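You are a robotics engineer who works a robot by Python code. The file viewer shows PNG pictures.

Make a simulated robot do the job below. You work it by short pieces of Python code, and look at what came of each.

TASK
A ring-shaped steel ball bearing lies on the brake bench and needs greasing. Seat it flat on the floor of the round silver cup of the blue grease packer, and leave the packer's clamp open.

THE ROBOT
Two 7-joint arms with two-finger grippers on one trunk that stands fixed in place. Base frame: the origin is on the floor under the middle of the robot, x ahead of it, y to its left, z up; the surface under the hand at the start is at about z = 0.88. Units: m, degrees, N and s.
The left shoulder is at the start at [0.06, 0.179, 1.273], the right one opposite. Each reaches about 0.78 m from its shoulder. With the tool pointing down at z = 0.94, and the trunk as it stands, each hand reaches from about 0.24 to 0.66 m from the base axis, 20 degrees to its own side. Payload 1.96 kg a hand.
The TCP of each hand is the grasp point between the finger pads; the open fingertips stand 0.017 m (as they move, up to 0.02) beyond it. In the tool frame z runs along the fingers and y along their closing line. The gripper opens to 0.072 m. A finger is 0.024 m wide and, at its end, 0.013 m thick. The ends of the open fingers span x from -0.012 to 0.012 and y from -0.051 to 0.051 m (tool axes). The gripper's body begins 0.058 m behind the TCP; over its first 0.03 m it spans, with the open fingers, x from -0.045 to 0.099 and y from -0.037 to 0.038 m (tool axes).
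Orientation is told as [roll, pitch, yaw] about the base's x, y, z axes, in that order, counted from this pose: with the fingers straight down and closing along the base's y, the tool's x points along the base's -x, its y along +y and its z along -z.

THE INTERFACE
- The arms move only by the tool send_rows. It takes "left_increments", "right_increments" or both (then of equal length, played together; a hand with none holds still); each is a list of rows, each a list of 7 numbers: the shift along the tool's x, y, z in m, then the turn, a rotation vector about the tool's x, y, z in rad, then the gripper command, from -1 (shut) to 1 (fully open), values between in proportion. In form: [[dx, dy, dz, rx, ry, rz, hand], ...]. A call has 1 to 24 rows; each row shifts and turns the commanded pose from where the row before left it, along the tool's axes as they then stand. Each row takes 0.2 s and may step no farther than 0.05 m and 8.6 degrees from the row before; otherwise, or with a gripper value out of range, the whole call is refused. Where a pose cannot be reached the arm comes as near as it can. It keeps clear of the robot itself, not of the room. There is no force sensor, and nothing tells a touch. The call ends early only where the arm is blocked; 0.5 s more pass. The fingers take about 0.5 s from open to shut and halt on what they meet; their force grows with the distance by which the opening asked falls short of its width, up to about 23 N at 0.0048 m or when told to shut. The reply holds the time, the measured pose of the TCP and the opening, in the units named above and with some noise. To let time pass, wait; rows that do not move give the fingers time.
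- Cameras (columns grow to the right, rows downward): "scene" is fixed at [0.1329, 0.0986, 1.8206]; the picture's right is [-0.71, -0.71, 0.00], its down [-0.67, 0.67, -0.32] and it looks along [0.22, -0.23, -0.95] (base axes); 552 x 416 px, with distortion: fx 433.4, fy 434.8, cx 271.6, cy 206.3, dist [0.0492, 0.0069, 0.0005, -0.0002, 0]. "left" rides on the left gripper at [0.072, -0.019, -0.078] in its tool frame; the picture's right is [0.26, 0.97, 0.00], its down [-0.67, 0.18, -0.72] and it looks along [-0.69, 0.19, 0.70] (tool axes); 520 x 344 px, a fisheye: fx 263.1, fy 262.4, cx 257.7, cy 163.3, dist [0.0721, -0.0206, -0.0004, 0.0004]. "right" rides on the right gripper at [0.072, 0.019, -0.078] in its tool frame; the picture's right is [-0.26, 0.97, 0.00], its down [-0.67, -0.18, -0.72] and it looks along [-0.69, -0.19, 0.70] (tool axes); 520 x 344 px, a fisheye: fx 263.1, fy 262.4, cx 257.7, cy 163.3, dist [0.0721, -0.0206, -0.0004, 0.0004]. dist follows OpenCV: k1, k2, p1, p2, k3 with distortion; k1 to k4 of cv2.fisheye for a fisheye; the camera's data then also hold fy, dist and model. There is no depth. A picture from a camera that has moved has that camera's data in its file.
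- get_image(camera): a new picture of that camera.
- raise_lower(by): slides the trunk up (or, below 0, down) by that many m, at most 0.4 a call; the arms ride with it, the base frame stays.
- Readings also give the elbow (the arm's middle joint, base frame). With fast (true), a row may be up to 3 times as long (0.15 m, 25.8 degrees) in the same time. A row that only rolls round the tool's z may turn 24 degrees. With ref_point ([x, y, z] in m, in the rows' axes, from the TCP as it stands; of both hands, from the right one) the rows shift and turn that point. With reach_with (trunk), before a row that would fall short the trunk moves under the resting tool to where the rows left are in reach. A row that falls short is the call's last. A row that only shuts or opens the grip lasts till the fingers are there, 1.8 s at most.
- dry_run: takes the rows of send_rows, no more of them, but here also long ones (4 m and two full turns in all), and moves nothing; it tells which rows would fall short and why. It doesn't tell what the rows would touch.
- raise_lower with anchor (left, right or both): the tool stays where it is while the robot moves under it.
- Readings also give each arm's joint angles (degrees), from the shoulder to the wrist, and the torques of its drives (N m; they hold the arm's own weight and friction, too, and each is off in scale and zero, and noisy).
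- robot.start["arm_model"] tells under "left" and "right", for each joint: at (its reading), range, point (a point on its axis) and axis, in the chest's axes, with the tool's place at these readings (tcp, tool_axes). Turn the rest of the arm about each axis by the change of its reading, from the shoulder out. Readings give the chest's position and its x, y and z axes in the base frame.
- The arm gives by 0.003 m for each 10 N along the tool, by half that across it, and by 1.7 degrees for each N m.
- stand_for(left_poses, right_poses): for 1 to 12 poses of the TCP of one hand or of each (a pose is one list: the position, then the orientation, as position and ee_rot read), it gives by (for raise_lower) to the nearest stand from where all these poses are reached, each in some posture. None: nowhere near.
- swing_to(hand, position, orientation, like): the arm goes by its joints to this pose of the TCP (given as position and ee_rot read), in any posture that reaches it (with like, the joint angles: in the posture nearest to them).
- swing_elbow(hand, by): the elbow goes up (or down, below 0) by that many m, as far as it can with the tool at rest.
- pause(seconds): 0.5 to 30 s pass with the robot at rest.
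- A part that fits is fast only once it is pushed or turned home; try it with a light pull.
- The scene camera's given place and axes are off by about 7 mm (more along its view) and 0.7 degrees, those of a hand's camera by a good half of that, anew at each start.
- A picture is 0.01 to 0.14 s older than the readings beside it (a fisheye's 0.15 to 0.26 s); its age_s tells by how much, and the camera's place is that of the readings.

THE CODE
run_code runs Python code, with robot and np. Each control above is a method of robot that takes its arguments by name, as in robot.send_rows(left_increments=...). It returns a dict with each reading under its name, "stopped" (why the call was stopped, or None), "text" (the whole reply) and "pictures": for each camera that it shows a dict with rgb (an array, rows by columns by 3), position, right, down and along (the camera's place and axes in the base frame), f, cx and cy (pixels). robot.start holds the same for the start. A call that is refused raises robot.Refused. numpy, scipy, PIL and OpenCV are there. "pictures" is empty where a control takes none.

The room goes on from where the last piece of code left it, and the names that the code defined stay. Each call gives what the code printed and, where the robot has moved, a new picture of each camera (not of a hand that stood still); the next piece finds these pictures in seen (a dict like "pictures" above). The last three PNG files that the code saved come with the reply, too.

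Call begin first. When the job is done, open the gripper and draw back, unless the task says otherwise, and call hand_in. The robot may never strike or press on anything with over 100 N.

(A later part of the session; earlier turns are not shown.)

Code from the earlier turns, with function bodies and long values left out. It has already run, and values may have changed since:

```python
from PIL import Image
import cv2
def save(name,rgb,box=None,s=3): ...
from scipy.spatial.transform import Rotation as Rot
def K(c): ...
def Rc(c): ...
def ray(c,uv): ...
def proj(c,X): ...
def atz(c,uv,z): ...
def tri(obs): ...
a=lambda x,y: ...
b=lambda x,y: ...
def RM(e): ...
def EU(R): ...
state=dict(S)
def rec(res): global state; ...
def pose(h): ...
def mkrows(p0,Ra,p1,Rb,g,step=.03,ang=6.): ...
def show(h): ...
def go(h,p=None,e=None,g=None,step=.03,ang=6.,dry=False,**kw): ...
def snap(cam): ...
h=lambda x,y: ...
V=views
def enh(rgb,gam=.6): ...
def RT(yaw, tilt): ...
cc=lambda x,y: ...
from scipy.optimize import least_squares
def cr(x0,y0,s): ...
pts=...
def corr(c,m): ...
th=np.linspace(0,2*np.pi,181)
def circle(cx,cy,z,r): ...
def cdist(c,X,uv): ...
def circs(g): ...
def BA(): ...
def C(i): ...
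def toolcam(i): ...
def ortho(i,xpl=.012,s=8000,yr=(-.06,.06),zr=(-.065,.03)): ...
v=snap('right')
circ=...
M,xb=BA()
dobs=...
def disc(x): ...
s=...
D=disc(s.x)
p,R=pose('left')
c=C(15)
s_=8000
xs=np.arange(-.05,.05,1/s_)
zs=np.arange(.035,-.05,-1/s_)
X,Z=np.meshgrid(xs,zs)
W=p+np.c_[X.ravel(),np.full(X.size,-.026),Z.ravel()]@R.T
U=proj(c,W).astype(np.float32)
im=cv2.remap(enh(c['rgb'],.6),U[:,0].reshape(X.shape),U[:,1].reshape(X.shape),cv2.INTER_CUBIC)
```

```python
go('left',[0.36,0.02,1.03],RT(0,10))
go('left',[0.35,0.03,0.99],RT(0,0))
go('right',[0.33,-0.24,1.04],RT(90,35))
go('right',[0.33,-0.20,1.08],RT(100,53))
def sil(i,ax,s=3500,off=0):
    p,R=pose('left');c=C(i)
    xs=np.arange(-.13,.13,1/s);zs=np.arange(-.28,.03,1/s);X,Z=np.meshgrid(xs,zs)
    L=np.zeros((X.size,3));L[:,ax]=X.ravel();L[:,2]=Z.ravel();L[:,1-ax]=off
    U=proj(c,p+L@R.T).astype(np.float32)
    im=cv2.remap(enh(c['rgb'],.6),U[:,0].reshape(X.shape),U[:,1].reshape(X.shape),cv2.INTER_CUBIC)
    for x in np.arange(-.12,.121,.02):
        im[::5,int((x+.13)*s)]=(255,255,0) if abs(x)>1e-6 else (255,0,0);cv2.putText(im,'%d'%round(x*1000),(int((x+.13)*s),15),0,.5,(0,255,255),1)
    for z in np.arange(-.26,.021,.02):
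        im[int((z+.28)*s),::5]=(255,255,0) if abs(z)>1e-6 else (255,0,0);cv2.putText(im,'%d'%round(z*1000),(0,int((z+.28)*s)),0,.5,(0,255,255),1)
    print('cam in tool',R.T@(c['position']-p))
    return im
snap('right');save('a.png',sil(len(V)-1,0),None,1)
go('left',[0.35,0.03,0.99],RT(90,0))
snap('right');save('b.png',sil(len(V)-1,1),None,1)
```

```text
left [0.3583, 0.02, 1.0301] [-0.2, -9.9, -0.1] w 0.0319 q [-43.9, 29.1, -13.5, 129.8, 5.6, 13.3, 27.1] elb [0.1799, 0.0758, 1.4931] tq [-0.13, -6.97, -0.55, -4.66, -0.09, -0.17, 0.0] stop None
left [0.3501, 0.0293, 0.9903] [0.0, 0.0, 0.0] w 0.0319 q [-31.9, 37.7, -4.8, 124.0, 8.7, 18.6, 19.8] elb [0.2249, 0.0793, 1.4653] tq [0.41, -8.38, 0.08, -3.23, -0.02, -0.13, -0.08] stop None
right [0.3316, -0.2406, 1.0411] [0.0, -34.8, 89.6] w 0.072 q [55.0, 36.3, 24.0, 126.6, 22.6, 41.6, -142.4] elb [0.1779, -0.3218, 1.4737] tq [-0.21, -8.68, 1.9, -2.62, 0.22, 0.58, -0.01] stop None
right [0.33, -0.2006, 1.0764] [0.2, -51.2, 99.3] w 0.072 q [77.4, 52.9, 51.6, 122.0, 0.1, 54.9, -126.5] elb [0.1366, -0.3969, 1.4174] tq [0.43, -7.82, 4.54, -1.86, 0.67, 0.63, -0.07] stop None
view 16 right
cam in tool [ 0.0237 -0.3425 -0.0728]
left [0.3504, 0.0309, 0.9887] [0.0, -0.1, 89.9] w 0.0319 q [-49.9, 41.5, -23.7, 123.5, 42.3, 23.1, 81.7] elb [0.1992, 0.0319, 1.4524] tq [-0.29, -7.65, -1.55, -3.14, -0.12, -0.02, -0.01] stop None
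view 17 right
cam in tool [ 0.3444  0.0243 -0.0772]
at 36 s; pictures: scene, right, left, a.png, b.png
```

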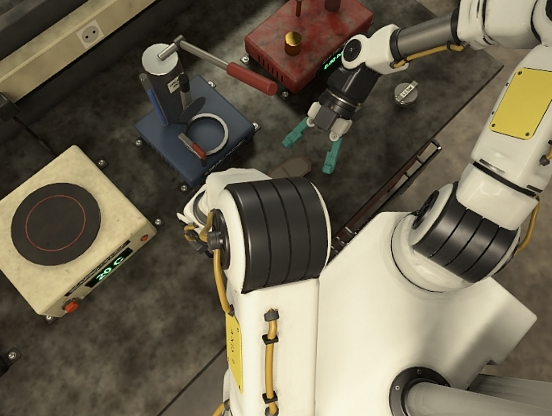

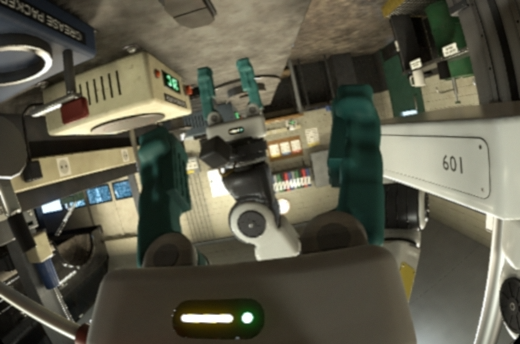

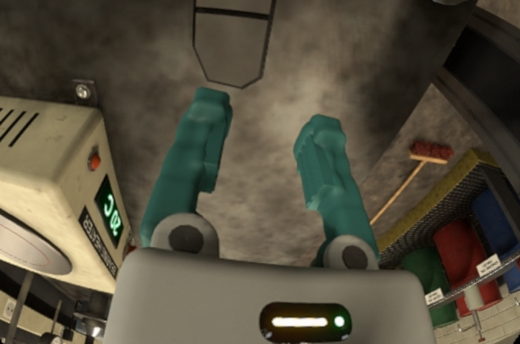

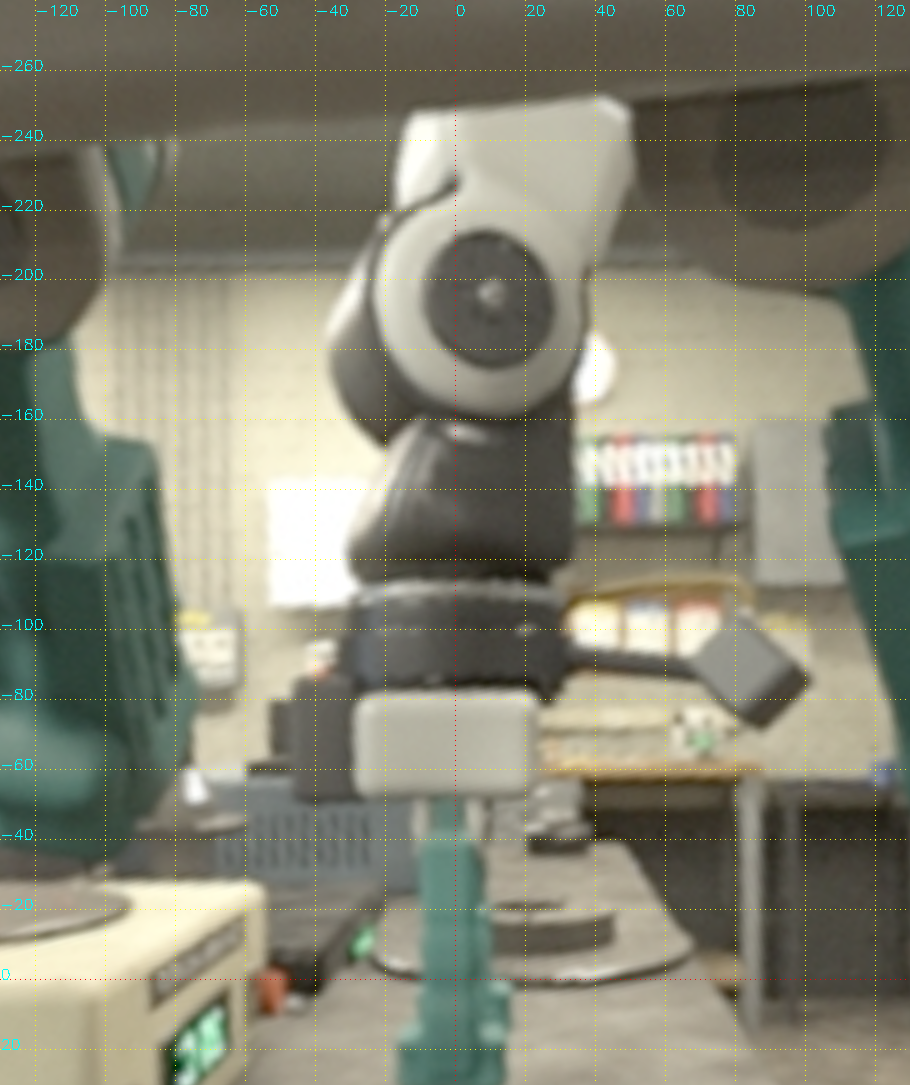

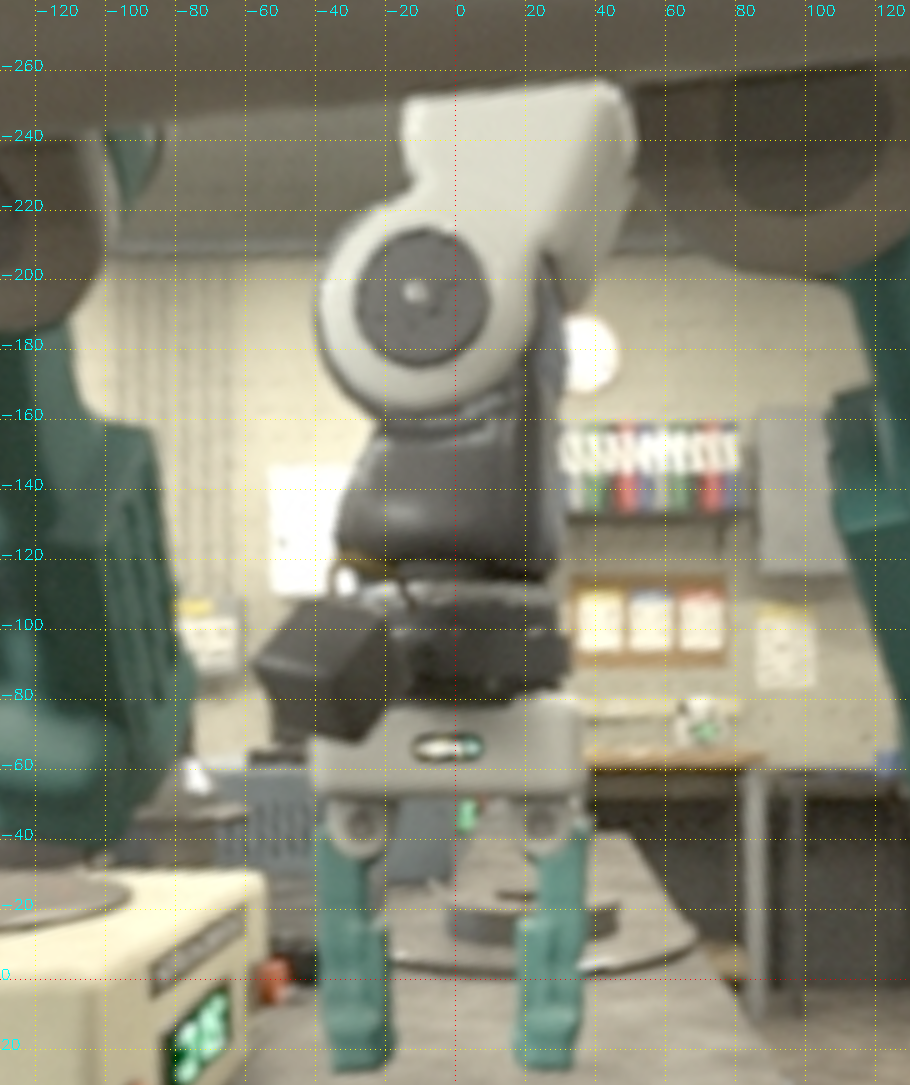

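```python
def seg(a_,b_,n=25): return np.linspace(a_,b_,n)
cupc=np.array([.5625,-.1205,.939]);floor=.928
dc=np.array([.583,-.1206,1.0153])
OB={'disc':(np.vstack([dc+(D[::6]-dc)*k for k in(1,.75,.5,.25)]),.001),
'handle':(seg([.598,-.121,1.04],[.585,-.122,1.124]),.010),
'post':(seg([.513,-.070,.93],[.513,-.070,.98],10),.006),
'bar':(seg([.51,-.070,.983],[.574,-.069,.983],12),.007),
'tab':(np.vstack([seg([.498,-.070,z],[.527,-.070,z],7) for z in(.992,1.006)]),.007),
'rod':(seg([.502,-.170,1.189],[.66,-.170,1.115]),.007),
'grip':(seg([.502,-.170,1.189],[.405,-.171,1.235]),.014)}
def sbox(Q,c_,h_):
    q=np.abs(Q-c_)-h_;return np.linalg.norm(np.maximum(q,0),axis=1)+np.minimum(q.max(1),0)
def scap(Q,a_,b_,r_):
    d=b_-a_;t=np.clip((Q-a_)@d/(d@d),0,1);return np.linalg.norm(Q-a_-t[:,None]*d,axis=1)-r_
A_=np.array
def clear(p,R,fdir):
    out={};w=p-.188*R[:,2];ax=np.cross(R[:,2],fdir);ax/=np.linalg.norm(ax)
    for k,(Q,rad) in OB.items():
        L=(Q-p)@R
        ds=[sbox(L,A_([0,0,-.0705]),A_([.023,.038,.0155])),sbox(L,A_([-.033,0,-.071]),A_([.012,.034,.017])),
            sbox(L,A_([0,0,-.018]),A_([.015,.036,.038])),sbox(L,A_([.062,-.018,-.088]),A_([.038,.022,.017])),
            scap(L,A_([0,0,-.1]),A_([0,0,-.188]),.033),scap(Q,w-.015*ax,w+.015*ax,.036),scap(Q,w+.03*fdir,w+.2*fdir,.042)]
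        out[k]=round(float(np.min(ds))-rad,4)
    return out
def fd(az,el): az,el=np.radians([az,el]);return A_([np.cos(az)*np.cos(el),np.sin(az)*np.cos(el),np.sin(el)])
def place(yaw,sg,t1,lean,laz,off=(-.002,0),d=.010):
    Rg=RT(yaw,t1);tcp=sg*.024*Rg[:,1]+A_([0,0,.02+.02-d])-.02*np.sin(np.radians(t1))*A_([np.cos(np.radians(yaw)),np.sin(np.radians(yaw)),0])
    dv=fd(laz,0);Lr=Rot.from_rotvec(np.cross([0,0,1],dv)*np.radians(lean)).as_matrix()
    piv=.037*dv
    return A_([cupc[0]+off[0],cupc[1]+off[1],floor])+piv+Lr@(tcp-piv),Lr@Rg
for t1 in(0,8):
 for lean in(0,6,12):
  res=[]
  for yaw in range(-180,180,10):
   for sg in(1,-1):
    for s1 in ((1,-1) if t1 else (1,)):
     for laz in (range(90,271,30) if lean else [180]):
      p,R=place(yaw,sg,t1*s1,lean,laz);cl=clear(p,R,fd(135,35));res.append((min(cl.values()),yaw,sg,t1*s1,laz,cl,p))
  res.sort(key=lambda x:-x[0])
  for x in res[:3]: print(lean,x)
```

```text
0 (-0.0003, -100, -1, 0, 180, {'disc': -0.0003, 'handle': 0.0004, 'post': 0.0205, 'bar': 0.019, 'tab': 0.0115, 'rod': 0.0088, 'grip': 0.0155}, array([ 0.5369, -0.1163,  0.958 ]))
0 (-0.0005, -90, -1, 0, 180, {'disc': 0.0024, 'handle': -0.0005, 'post': 0.0295, 'bar': 0.0285, 'tab': 0.016, 'rod': 0.0055, 'grip': 0.0127}, array([ 0.5365, -0.1205,  0.958 ]))
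0 (-0.0005, 90, 1, 0, 180, {'disc': 0.0014, 'handle': -0.0005, 'post': 0.0265, 'bar': 0.0225, 'tab': 0.0011, 'rod': 0.0055, 'grip': 0.0127}, array([ 0.5365, -0.1205,  0.958 ]))
6 (0.012, -90, -1, 0, 150, {'disc': 0.0123, 'handle': 0.0201, 'post': 0.0267, 'bar': 0.0255, 'tab': 0.012, 'rod': 0.0198, 'grip': 0.0164}, array([ 0.5337, -0.1189,  0.9595]))
6 (0.0108, -100, -1, 0, 180, {'disc': 0.0108, 'handle': 0.0201, 'post': 0.0207, 'bar': 0.02, 'tab': 0.011, 'rod': 0.0159, 'grip': 0.012}, array([ 0.5337, -0.1163,  0.9592]))
6 (0.0092, -80, -1, 0, 150, {'disc': 0.0092, 'handle': 0.0186, 'post': 0.0334, 'bar': 0.0247, 'tab': 0.012, 'rod': 0.0163, 'grip': 0.0132}, array([ 0.5341, -0.123 ,  0.9598]))
12 (0.0124, -90, -1, 0, 180, {'disc': 0.0246, 'handle': 0.0352, 'post': 0.0295, 'bar': 0.0285, 'tab': 0.0124, 'rod': 0.0233, 'grip': 0.0163}, array([ 0.53  , -0.1205,  0.96  ]))
12 (0.0124, -80, -1, 0, 180, {'disc': 0.0213, 'handle': 0.0342, 'post': 0.0351, 'bar': 0.0275, 'tab': 0.0124, 'rod': 0.0206, 'grip': 0.0136}, array([ 0.5303, -0.1247,  0.9601]))
12 (0.0121, -100, -1, 0, 180, {'disc': 0.021, 'handle': 0.0343, 'post': 0.0208, 'bar': 0.021, 'tab': 0.0121, 'rod': 0.0258, 'grip': 0.0188}, array([ 0.5303, -0.1163,  0.9601]))
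0 (0.0028, -90, -1, 8, 180, {'disc': 0.0028, 'handle': 0.0125, 'post': 0.0232, 'bar': 0.0218, 'tab': 0.0098, 'rod': 0.0301, 'grip': 0.0336}, array([ 0.5365, -0.1177,  0.958 ]))
0 (0.0024, -80, -1, 8, 180, {'disc': 0.0024, 'handle': 0.0116, 'post': 0.0306, 'bar': 0.0209, 'tab': 0.0084, 'rod': 0.0269, 'grip': 0.0288}, array([ 0.5364, -0.1219,  0.958 ]))
0 (0.0014, -120, -1, -8, 180, {'disc': 0.0014, 'handle': 0.0072, 'post': 0.0022, 'bar': 0.0061, 'tab': 0.0061, 'rod': 0.0031, 'grip': 0.0048}, array([ 0.5383, -0.1109,  0.958 ]))
6 (0.0105, -90, -1, 8, 210, {'disc': 0.0123, 'handle': 0.0225, 'post': 0.0262, 'bar': 0.0249, 'tab': 0.0105, 'rod': 0.0245, 'grip': 0.021}, array([ 0.5337, -0.1193,  0.9597]))
6 (0.0093, -80, -1, 8, 210, {'disc': 0.0114, 'handle': 0.0227, 'post': 0.0327, 'bar': 0.0245, 'tab': 0.0093, 'rod': 0.0227, 'grip': 0.018}, array([ 0.5336, -0.1235,  0.9594]))
6 (0.0078, -90, -1, 8, 240, {'disc': 0.0078, 'handle': 0.0129, 'post': 0.0285, 'bar': 0.0273, 'tab': 0.0144, 'rod': 0.0146, 'grip': 0.0143}, array([ 0.5349, -0.1206,  0.9607]))
12 (0.0138, -100, -1, -8, 150, {'disc': 0.0205, 'handle': 0.0335, 'post': 0.0199, 'bar': 0.0214, 'tab': 0.0138, 'rod': 0.0218, 'grip': 0.0148}, array([ 0.5307, -0.1158,  0.9605]))
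12 (0.0137, -90, -1, -8, 120, {'disc': 0.0137, 'handle': 0.0237, 'post': 0.0257, 'bar': 0.0246, 'tab': 0.0157, 'rod': 0.0188, 'grip': 0.0141}, array([ 0.5331, -0.1174,  0.963 ]))
12 (0.0121, -90, -1, 8, 210, {'disc': 0.0219, 'handle': 0.0324, 'post': 0.0291, 'bar': 0.0279, 'tab': 0.0121, 'rod': 0.0233, 'grip': 0.0163}, array([ 0.5308, -0.121 ,  0.961 ]))
at 36 s; pictures: none, as the robot has not moved
```

```python
go('right',[0.34,-0.26,1.03],RT(100,30))
go('left',[0.34,0.03,1.0],RT(0,0),ang=12.0 if False else 8)
go('left',[0.30,0.0,1.0],RT(-90,0),g=0.0,ang=8)
go('left',[0.234,-0.087,0.905],RT(-90,0),dry=True)
p,R=place(-90,-1,0,7,165);print(p,EU(R))
go('left',p,R,dry=True)
```

```text
right [0.3395, -0.2597, 1.0287] [-0.3, -30.5, 100.0] w 0.072 q [70.2, 47.5, 42.5, 120.7, -11.5, 43.2, -122.5] elb [0.1545, -0.378, 1.4366] tq [0.51, -9.55, 4.26, -2.08, 0.4, 0.23, -0.04] stop None
left [0.3422, 0.0288, 0.998] [0.3, -0.3, 0.0] w 0.0319 q [-34.2, 35.4, -6.2, 126.2, 10.4, 18.6, 19.3] elb [0.2133, 0.0791, 1.4743] tq [0.26, -8.19, -0.01, -3.23, -0.15, 0.03, -0.06] stop None
left [0.2988, 0.0002, 1.0005] [-0.3, -0.3, -89.6] w 0.0359 q [-24.4, 33.8, 12.2, 130.9, -22.0, 17.1, -33.9] elb [0.2176, 0.0993, 1.4804] tq [0.38, -7.33, 1.04, -3.55, 0.03, 0.03, -0.06] stop None
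every row is in reach
[ 0.5329 -0.1195  0.9595] [  6.7637  -1.8075 -90.1068]
every row is in reach
at 44 s; pictures: scene, right, left
```

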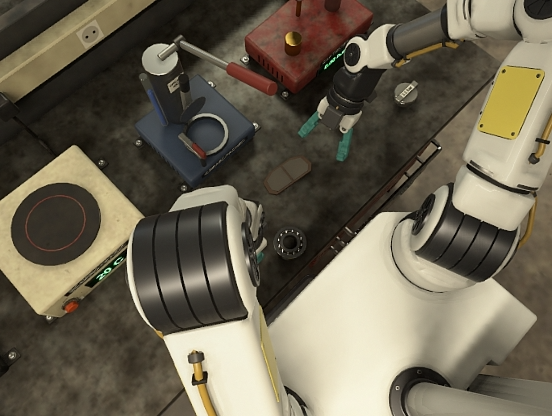

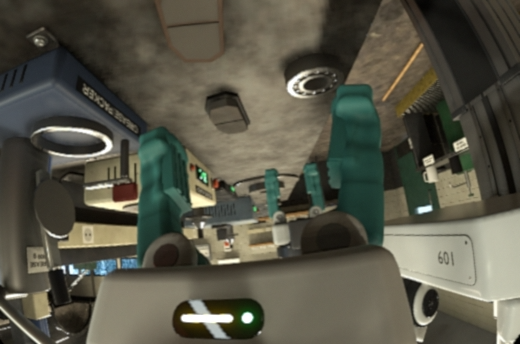

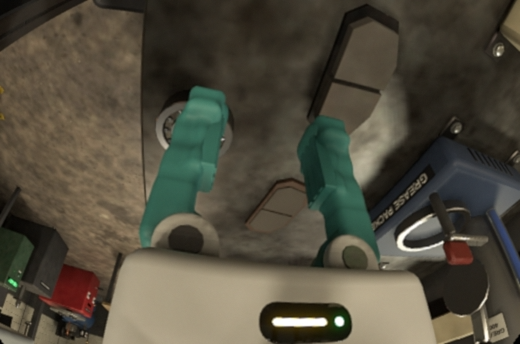

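```python
go('right',[0.30,-0.235,0.985],RT(105,22))
go('left',[0.26,-0.04,0.98],RT(-90,0));snap('left');i1=len(V)-1
go('left',[0.245,-0.07,0.95],RT(-90,0));snap('left');i2=len(V)-1
snap('right');i3=len(V)-1
save('a.png',enh(V[i1]['rgb']),(170,30,330,190),6)
save('b.png',enh(V[i2]['rgb']),(170,30,330,190),6)
save('c.png',enh(V[i3]['rgb']),(180,60,360,240),6)
```

```text
right [0.3007, -0.2352, 0.987] [0.1, -21.5, 105.1] w 0.072 q [60.7, 45.6, 34.1, 131.4, -20.9, 26.6, -116.9] elb [0.1792, -0.3547, 1.4426] tq [-0.14, -8.52, 2.76, -1.11, 0.13, 0.09, -0.01] stop None
left [0.2598, -0.0402, 0.9797] [0.3, -0.1, -90.0] w 0.0359 q [-40.0, 37.6, 7.7, 130.1, -22.0, 13.0, -22.4] elb [0.2047, 0.0505, 1.4646] tq [0.28, -7.88, 0.79, -2.4, -0.08, -0.11, -0.07] stop None
view 18 left
left [0.2459, -0.0701, 0.9496] [-0.1, 0.3, -90.1] w 0.0359 q [-47.4, 45.1, 5.9, 124.2, -21.1, 11.8, -17.7] elb [0.2045, 0.0177, 1.4376] tq [0.34, -8.64, 0.83, -2.07, -0.13, -0.12, -0.06] stop None
view 19 left
view 20 right
at 47 s; pictures: scene, right, left, a.png, b.png, c.png
```

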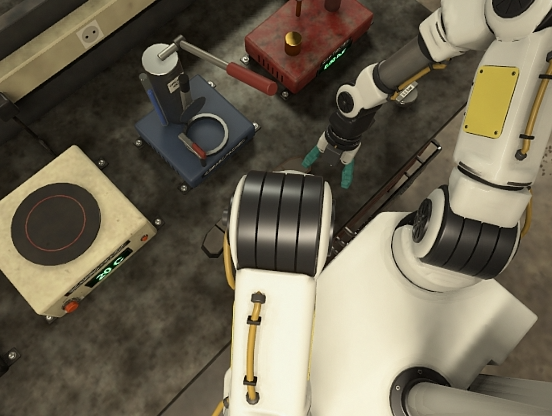

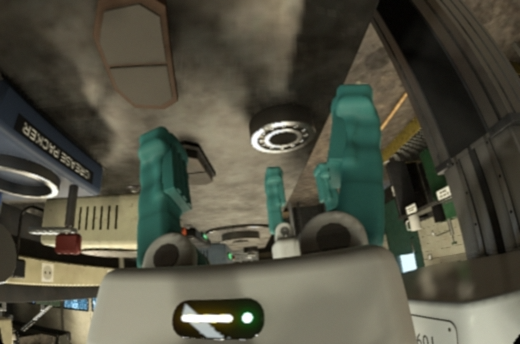

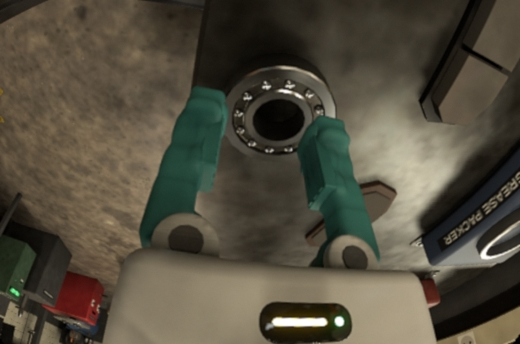

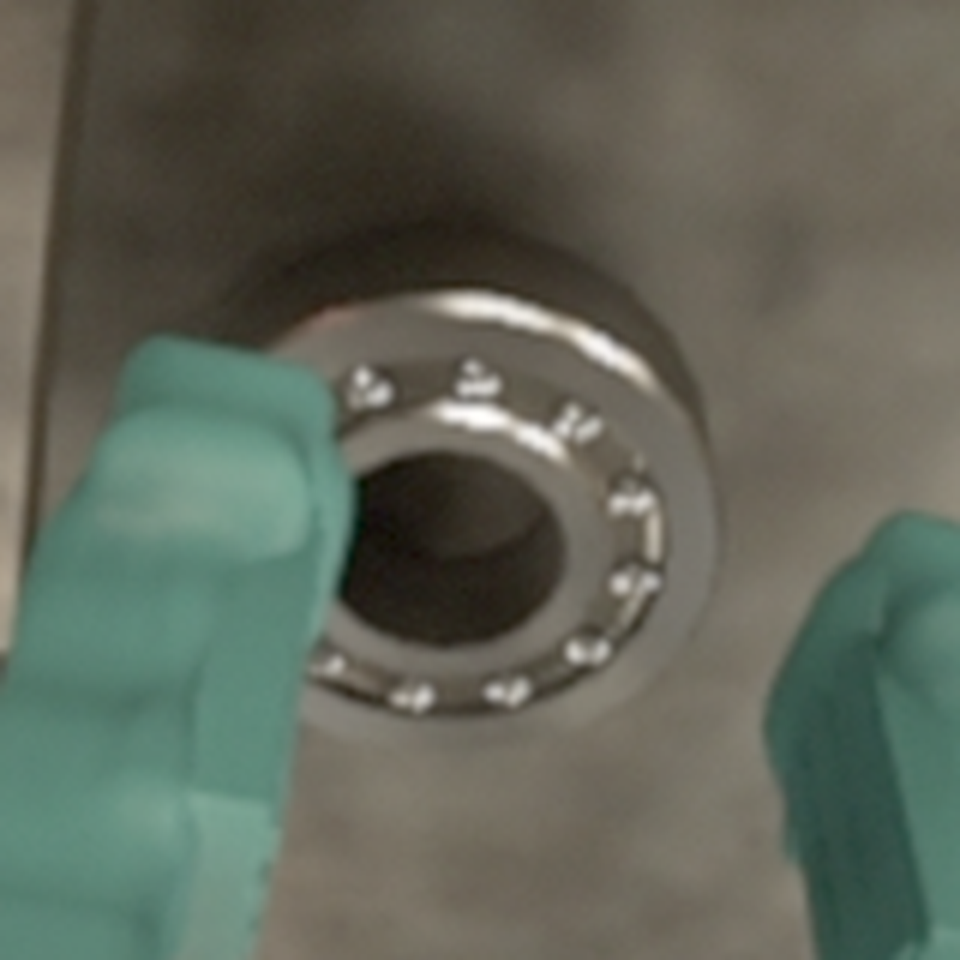

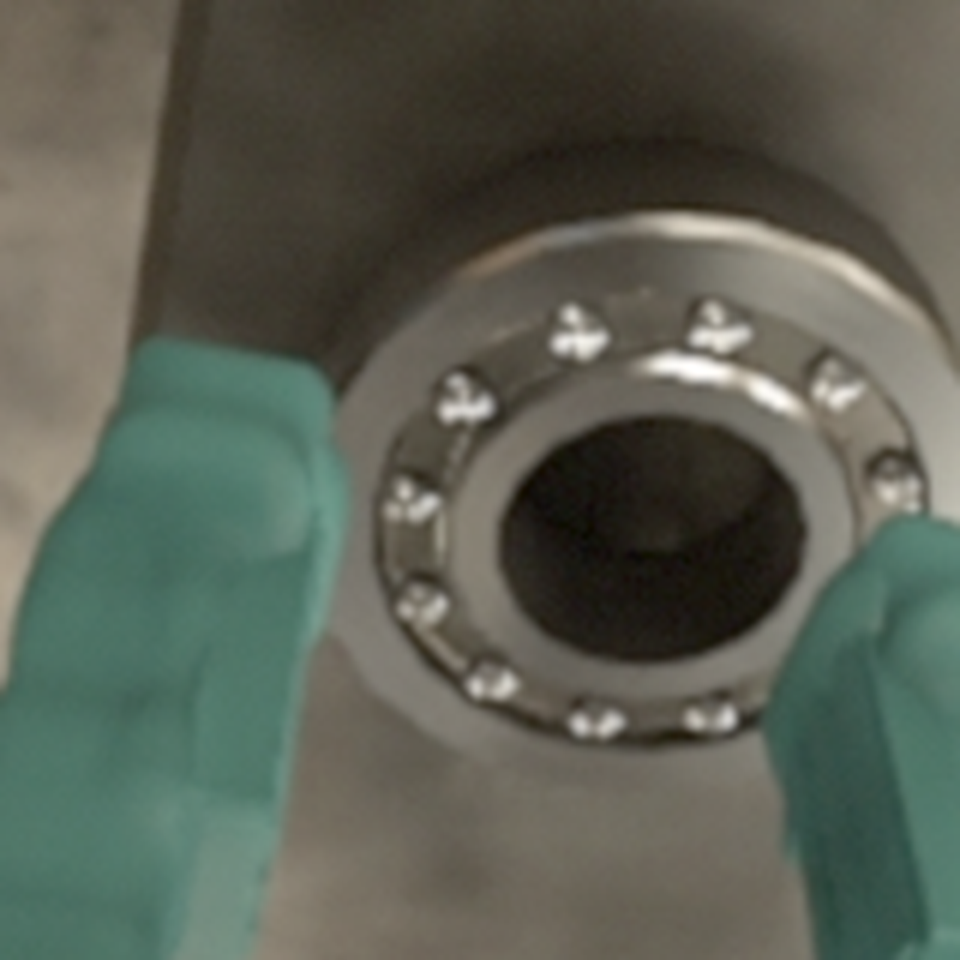

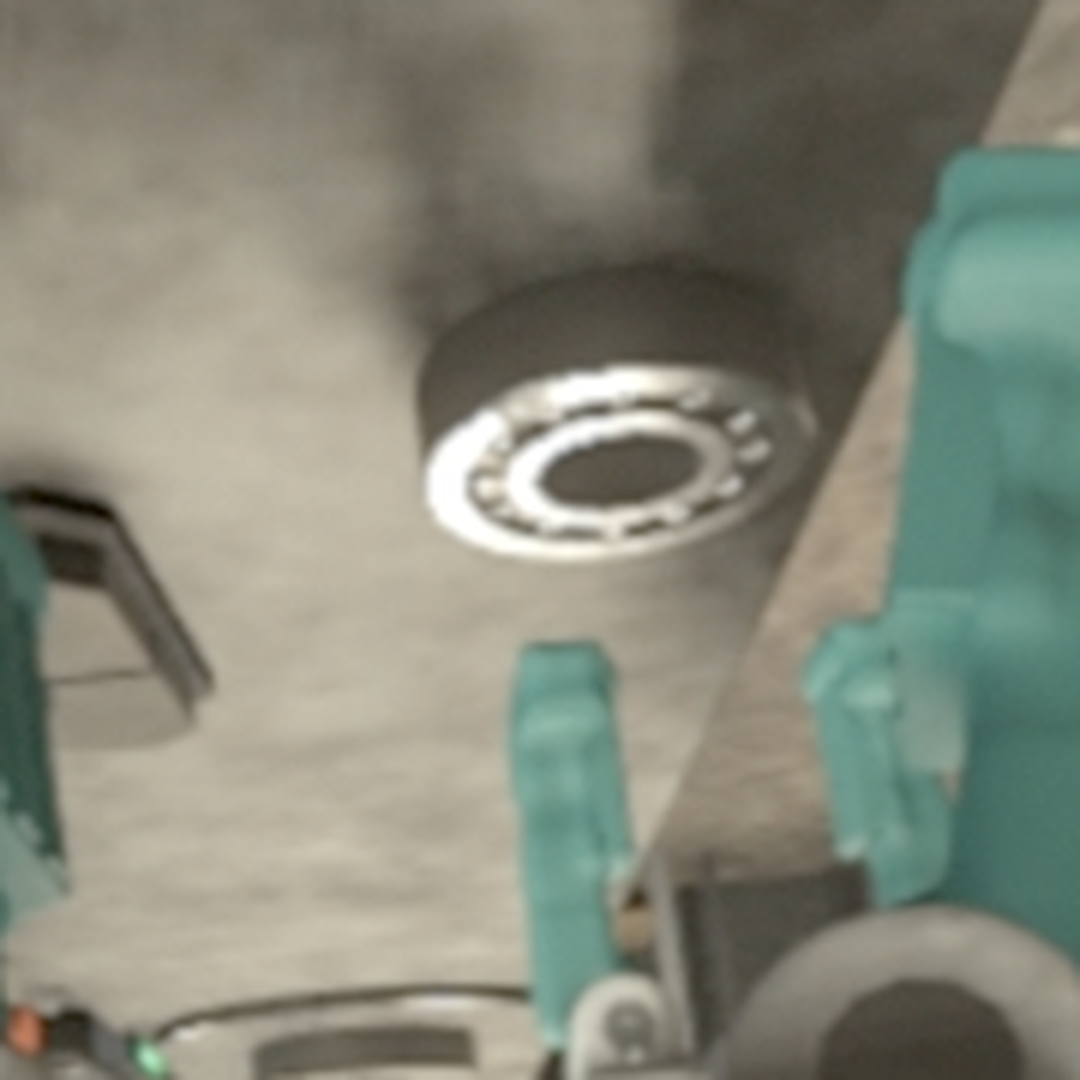

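```python
f=cr(170,30,6);f2=cr(180,60,6)
bobs=[(18,'bi',f([(370,475),(450,449),(535,482),(567,550),(535,618),(445,648),(360,618)])),(18,'bo',f([(310,322),(450,288),(600,330),(700,440),(722,550),(660,680)])),(18,'bob',f([(330,252),(460,222),(600,270)])),
(19,'bi',f([(498,545),(545,455),(660,412),(765,447),(808,530),(760,625),(645,663),(540,625)])),(19,'bo',f([(370,360),(480,260),(660,208),(830,250),(940,340),(370,690)])),(19,'bob',f([(480,185),(650,135),(800,170)])),
(20,'bi',f2([(540,485),(570,450),(630,433),(690,443),(702,462),(670,493),(610,510),(555,503)])),(20,'bo',f2([(425,490),(480,412),(600,367),(720,368),(818,430),(740,515),(600,562),(480,548)])),(20,'bob',f2([(420,380),(500,300),(640,262),(740,278)]))]
def fitb(obs,x0=(.258,-.087,.895,.037,.0163,.02)):
    def F(x):
        G=circs(np.r_[xb[18:24],x]);return np.concatenate([cdist(C(i),G[n],uv) for i,n,uv in obs])
    s=least_squares(F,x0,loss='soft_l1',x_scale=.003);print(s.x,s.fun.std());return s.x
bb=fitb(bobs);fitb(bobs[:6])
for i in(18,19,20): print(i,atz(C(i),np.array([o[2] for o in bobs if o[0]==i and o[1]=='bi'][0]),bb[2]).mean(0))
def fing(p,R,w,hw=.012):
    out=[]
    for sg in(1,-1):
        y0,y1=sg*w/2,sg*(w/2+.013)
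        out.append(p+A_([[hw,y0,.02],[hw,y1,.02],[-hw,y1,.02],[-hw,y0,.02],[hw,y0,.02]])@R.T)
    return out
def over(i,box,s,curves,gam=.6):
    c=C(i);im=np.array(Image.fromarray(enh(c['rgb'],gam)).crop(box).resize(((box[2]-box[0])*s,(box[3]-box[1])*s),Image.LANCZOS))
    for k,X in enumerate(curves):
        U=(proj(c,X)+.5-box[:2])*s;cv2.polylines(im,[np.round(U).astype(np.int32)],False,[(255,0,0),(255,255,0),(0,255,255),(255,0,255)][k%4],1,cv2.LINE_AA)
    return im
p,R=pose('left');G=circs(np.r_[xb[18:24],bb])
save('a.png',over(19,(170,40,370,200),6,fing(p,R,.036)+[G['bi'],G['bo']]),None,1)
save('b.png',over(20,(220,90,360,230),7,fing(p,R,.036)+[G['bi'],G['bo']]),None,1)
```

```text
[ 0.2585 -0.086   0.8987  0.0357  0.0154  0.02  ] 0.921251631860172
[ 0.2563 -0.0798  0.9078  0.0334  0.0145  0.0181] 0.7423932570630447
18 [ 0.2599 -0.0859  0.8987]
19 [ 0.2586 -0.0854  0.8987]
20 [ 0.2584 -0.0853  0.8987]
at 47 s; pictures: a.png, b.png
```

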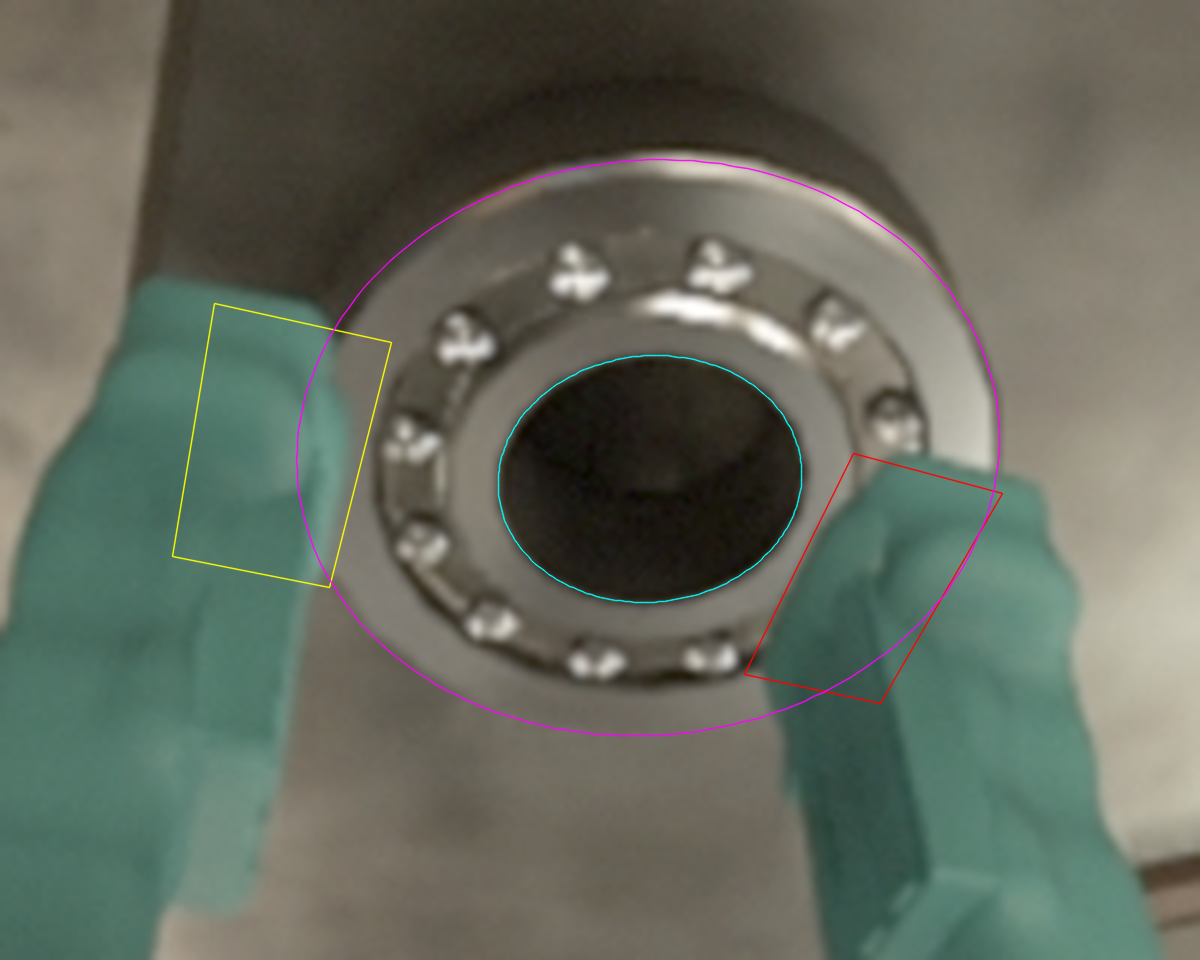

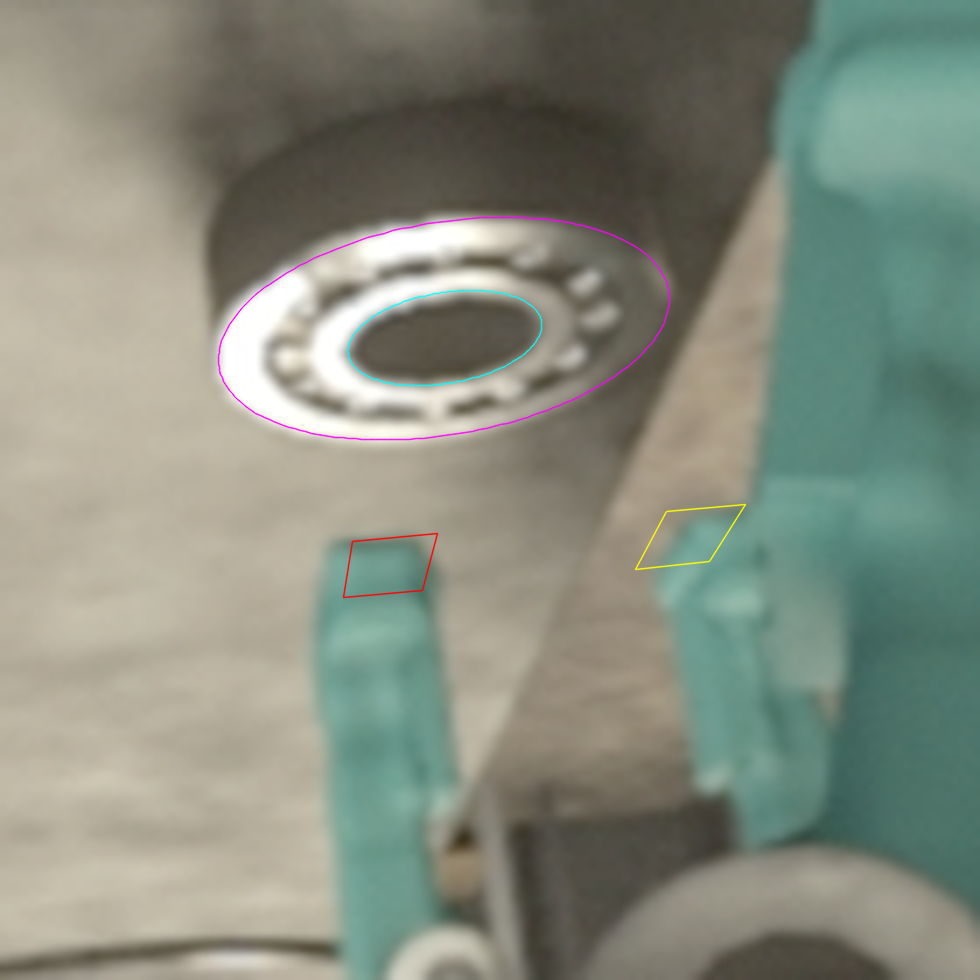

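```python
def fine(hd,p,R,n=2,tol=.0005,**kw):
    for k in range(n):
        p0,Ra=pose(hd)
        if k and np.linalg.norm(p0-p)<tol and np.degrees(Rot.from_matrix(Ra.T@R).magnitude())<.35: break
        go(hd,p,R,**kw)
go('right',[0.28,-0.225,0.965],RT(105,25))
go('left',[0.2345,-0.086,0.94],RT(-90,0),g=-0.2,step=.015)
fine('left',A_([0.2345,-0.086,0.926]),RT(-90,0),step=.007)
def both(bl=(190,50,390,220),br=(200,70,360,220),curves=[],s=6):
    snap('left');snap('right');n=len(V);p,R=pose('left');w=state['left_grip_width']
    save('a.png',over(n-2,bl,s,curves),None,1);save('b.png',over(n-1,br,s,curves),None,1)
both(curves=[G['bi'],G['bo']])
```

```text
right [0.2787, -0.2243, 0.9629] [0.1, -25.4, 104.9] w 0.072 q [61.9, 51.2, 31.8, 132.2, -22.4, 23.7, -119.0] elb [0.1827, -0.3695, 1.4172] tq [0.19, -8.29, 3.09, -0.85, 0.19, 0.26, -0.03] stop None
left [0.2344, -0.0878, 0.939] [0.1, -0.1, -89.9] w 0.0285 q [-51.5, 47.9, 5.1, 121.6, -20.3, 11.1, -15.1] elb [0.1958, 0.0013, 1.4283] tq [0.26, -8.83, 0.67, -2.03, -0.1, -0.12, -0.05] stop None
left [0.2349, -0.0845, 0.9266] [0.1, 0.0, -89.9] w 0.0285 q [-52.0, 50.5, 4.2, 120.6, -20.6, 9.4, -15.0] elb [0.2033, -0.0034, 1.4161] tq [0.2, -8.57, 0.37, -2.12, -0.14, -0.11, -0.06] stop None
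left [0.236, -0.0848, 0.9255] [-0.2, -0.1, -90.2] w 0.0285 q [-51.6, 50.7, 4.7, 120.1, -20.6, 9.8, -15.2] elb [0.2021, -0.0049, 1.4176] tq [-0.21, -9.04, 0.38, -2.52, 0.02, 0.03, -0.03] stop None
view 21 left
view 22 right
at 50 s; pictures: scene, right, left, a.png, b.png
```

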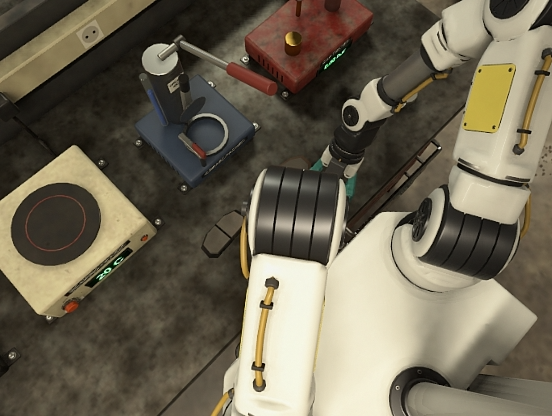

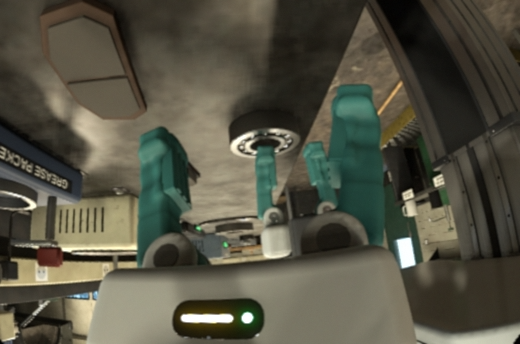

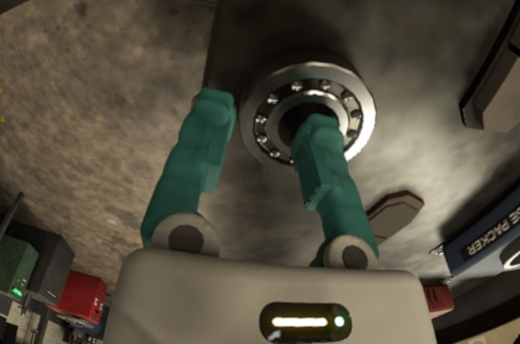

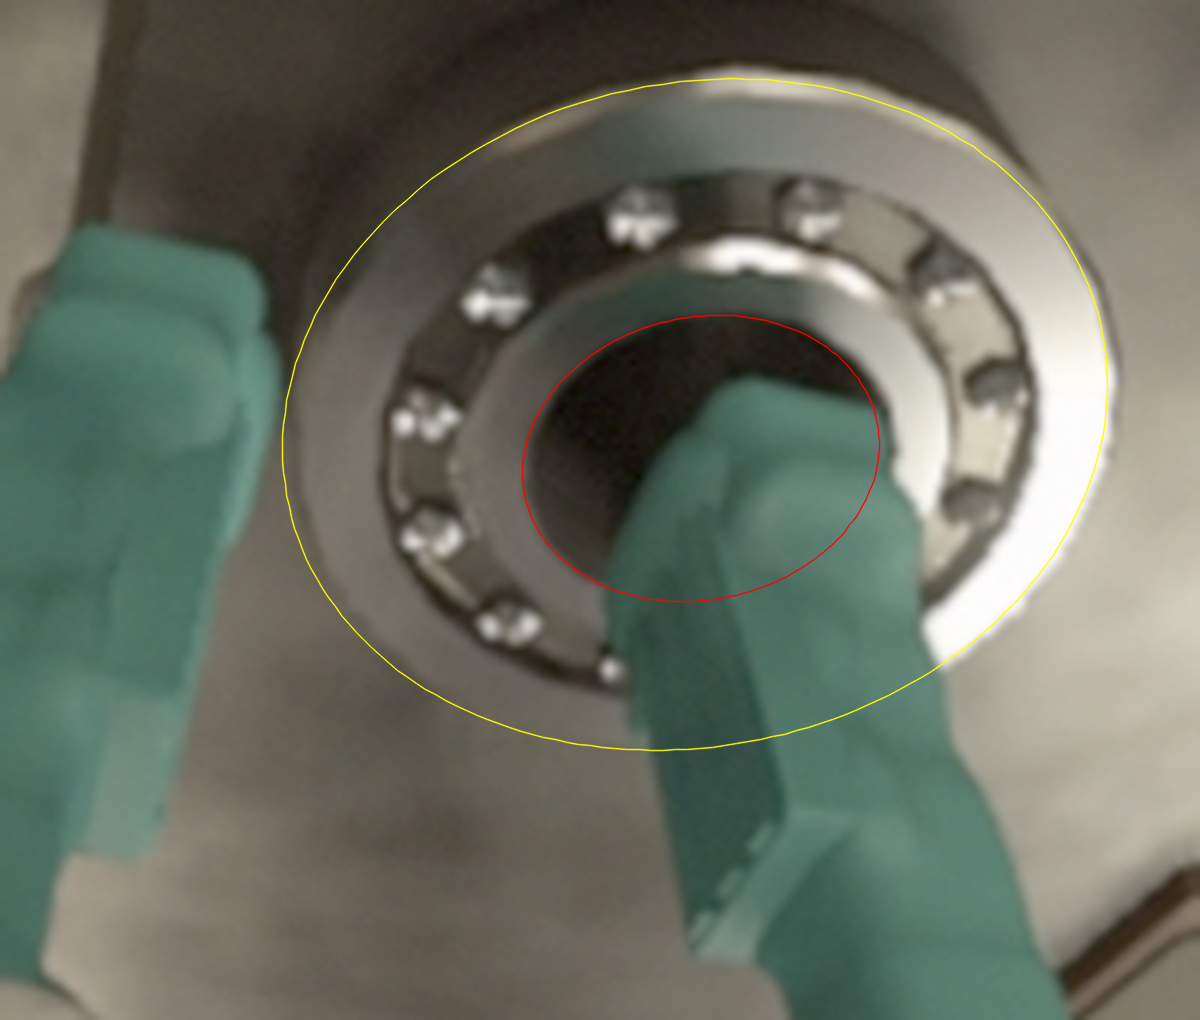

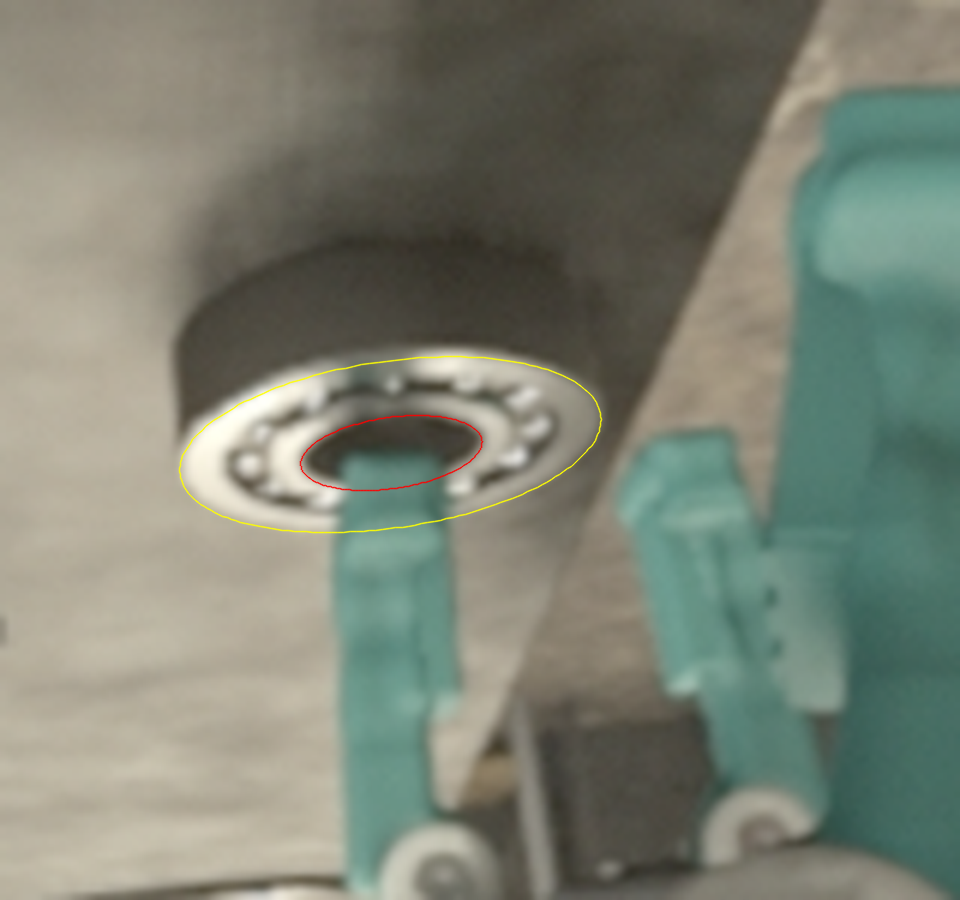

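```python
fl=cr(190,50,6);fr=cr(200,70,6)
p,R=pose('left');print(p)
bl=atz(C(21),fl([(530,470),(570,375),(715,313),(830,345),(888,420),(560,555)]),bb[2])
br=atz(C(22),fr([(305,462),(345,430),(420,415),(478,435),(455,468)]),bb[2])
def cfit(X,r0=None):
    s=least_squares(lambda x:np.hypot(X[:,0]-x[0],X[:,1]-x[1])-(r0 or x[2]),[X[:,0].mean(),X[:,1].mean(),.015]);return s.x
print('bore L',cfit(bl),cfit(bl,.0154),'R',cfit(br,.0154))
for zt in(.0185,.020):
    z=p[2]-zt
    print(zt,'L tip',atz(C(21),fl([(735,378),(870,405)]),z),'R tip',atz(C(22),fr([(345,458),(438,455)]),z))
```

```text
[ 0.236  -0.0848  0.9255]
bore L [ 0.2592 -0.0859  0.0156] [ 0.259  -0.0858  0.015 ] R [ 0.2583 -0.0858  0.015 ]
0.0185 L tip [[ 0.2542 -0.0717  0.907 ]
 [ 0.2654 -0.071   0.907 ]] R tip [[ 0.2677 -0.106   0.907 ]
 [ 0.253  -0.1034  0.907 ]]
0.02 L tip [[ 0.2548 -0.0726  0.9055]
 [ 0.2662 -0.0718  0.9055]] R tip [[ 0.2675 -0.1025  0.9055]
 [ 0.2525 -0.0998  0.9055]]
at 50 s; pictures: none, as the robot has not moved
```

```python
def rel(hd,d,g=None,step=.004,**kw):
    p,R=pose(hd);return go(hd,p+A_(d,float),R,g=g,step=step,**kw)
rel('left',[-.0015,-.0005,-.003])
rel('left',[0,0,-.007],step=.002)
both(curves=[G['bi'],G['bo']])
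```

```text
left [0.2347, -0.0873, 0.9238] [-0.1, -0.1, -90.2] w 0.0285 q [-52.1, 51.2, 4.4, 119.9, -20.6, 9.5, -15.0] elb [0.2016, -0.005, 1.4157] tq [-0.18, -8.38, 0.42, -2.47, -0.07, -0.11, -0.02] stop None
left [0.2327, -0.0875, 0.9155] [-0.1, -0.1, -90.2] w 0.0285 q [-52.7, 52.7, 4.0, 119.0, -20.6, 8.8, -14.7] elb [0.1994, -0.0081, 1.4098] tq [-0.09, -8.49, 0.37, -2.48, -0.09, -0.11, -0.03] stop None
view 23 left
view 24 right
at 52 s; pictures: scene, left, a.png, b.png
```

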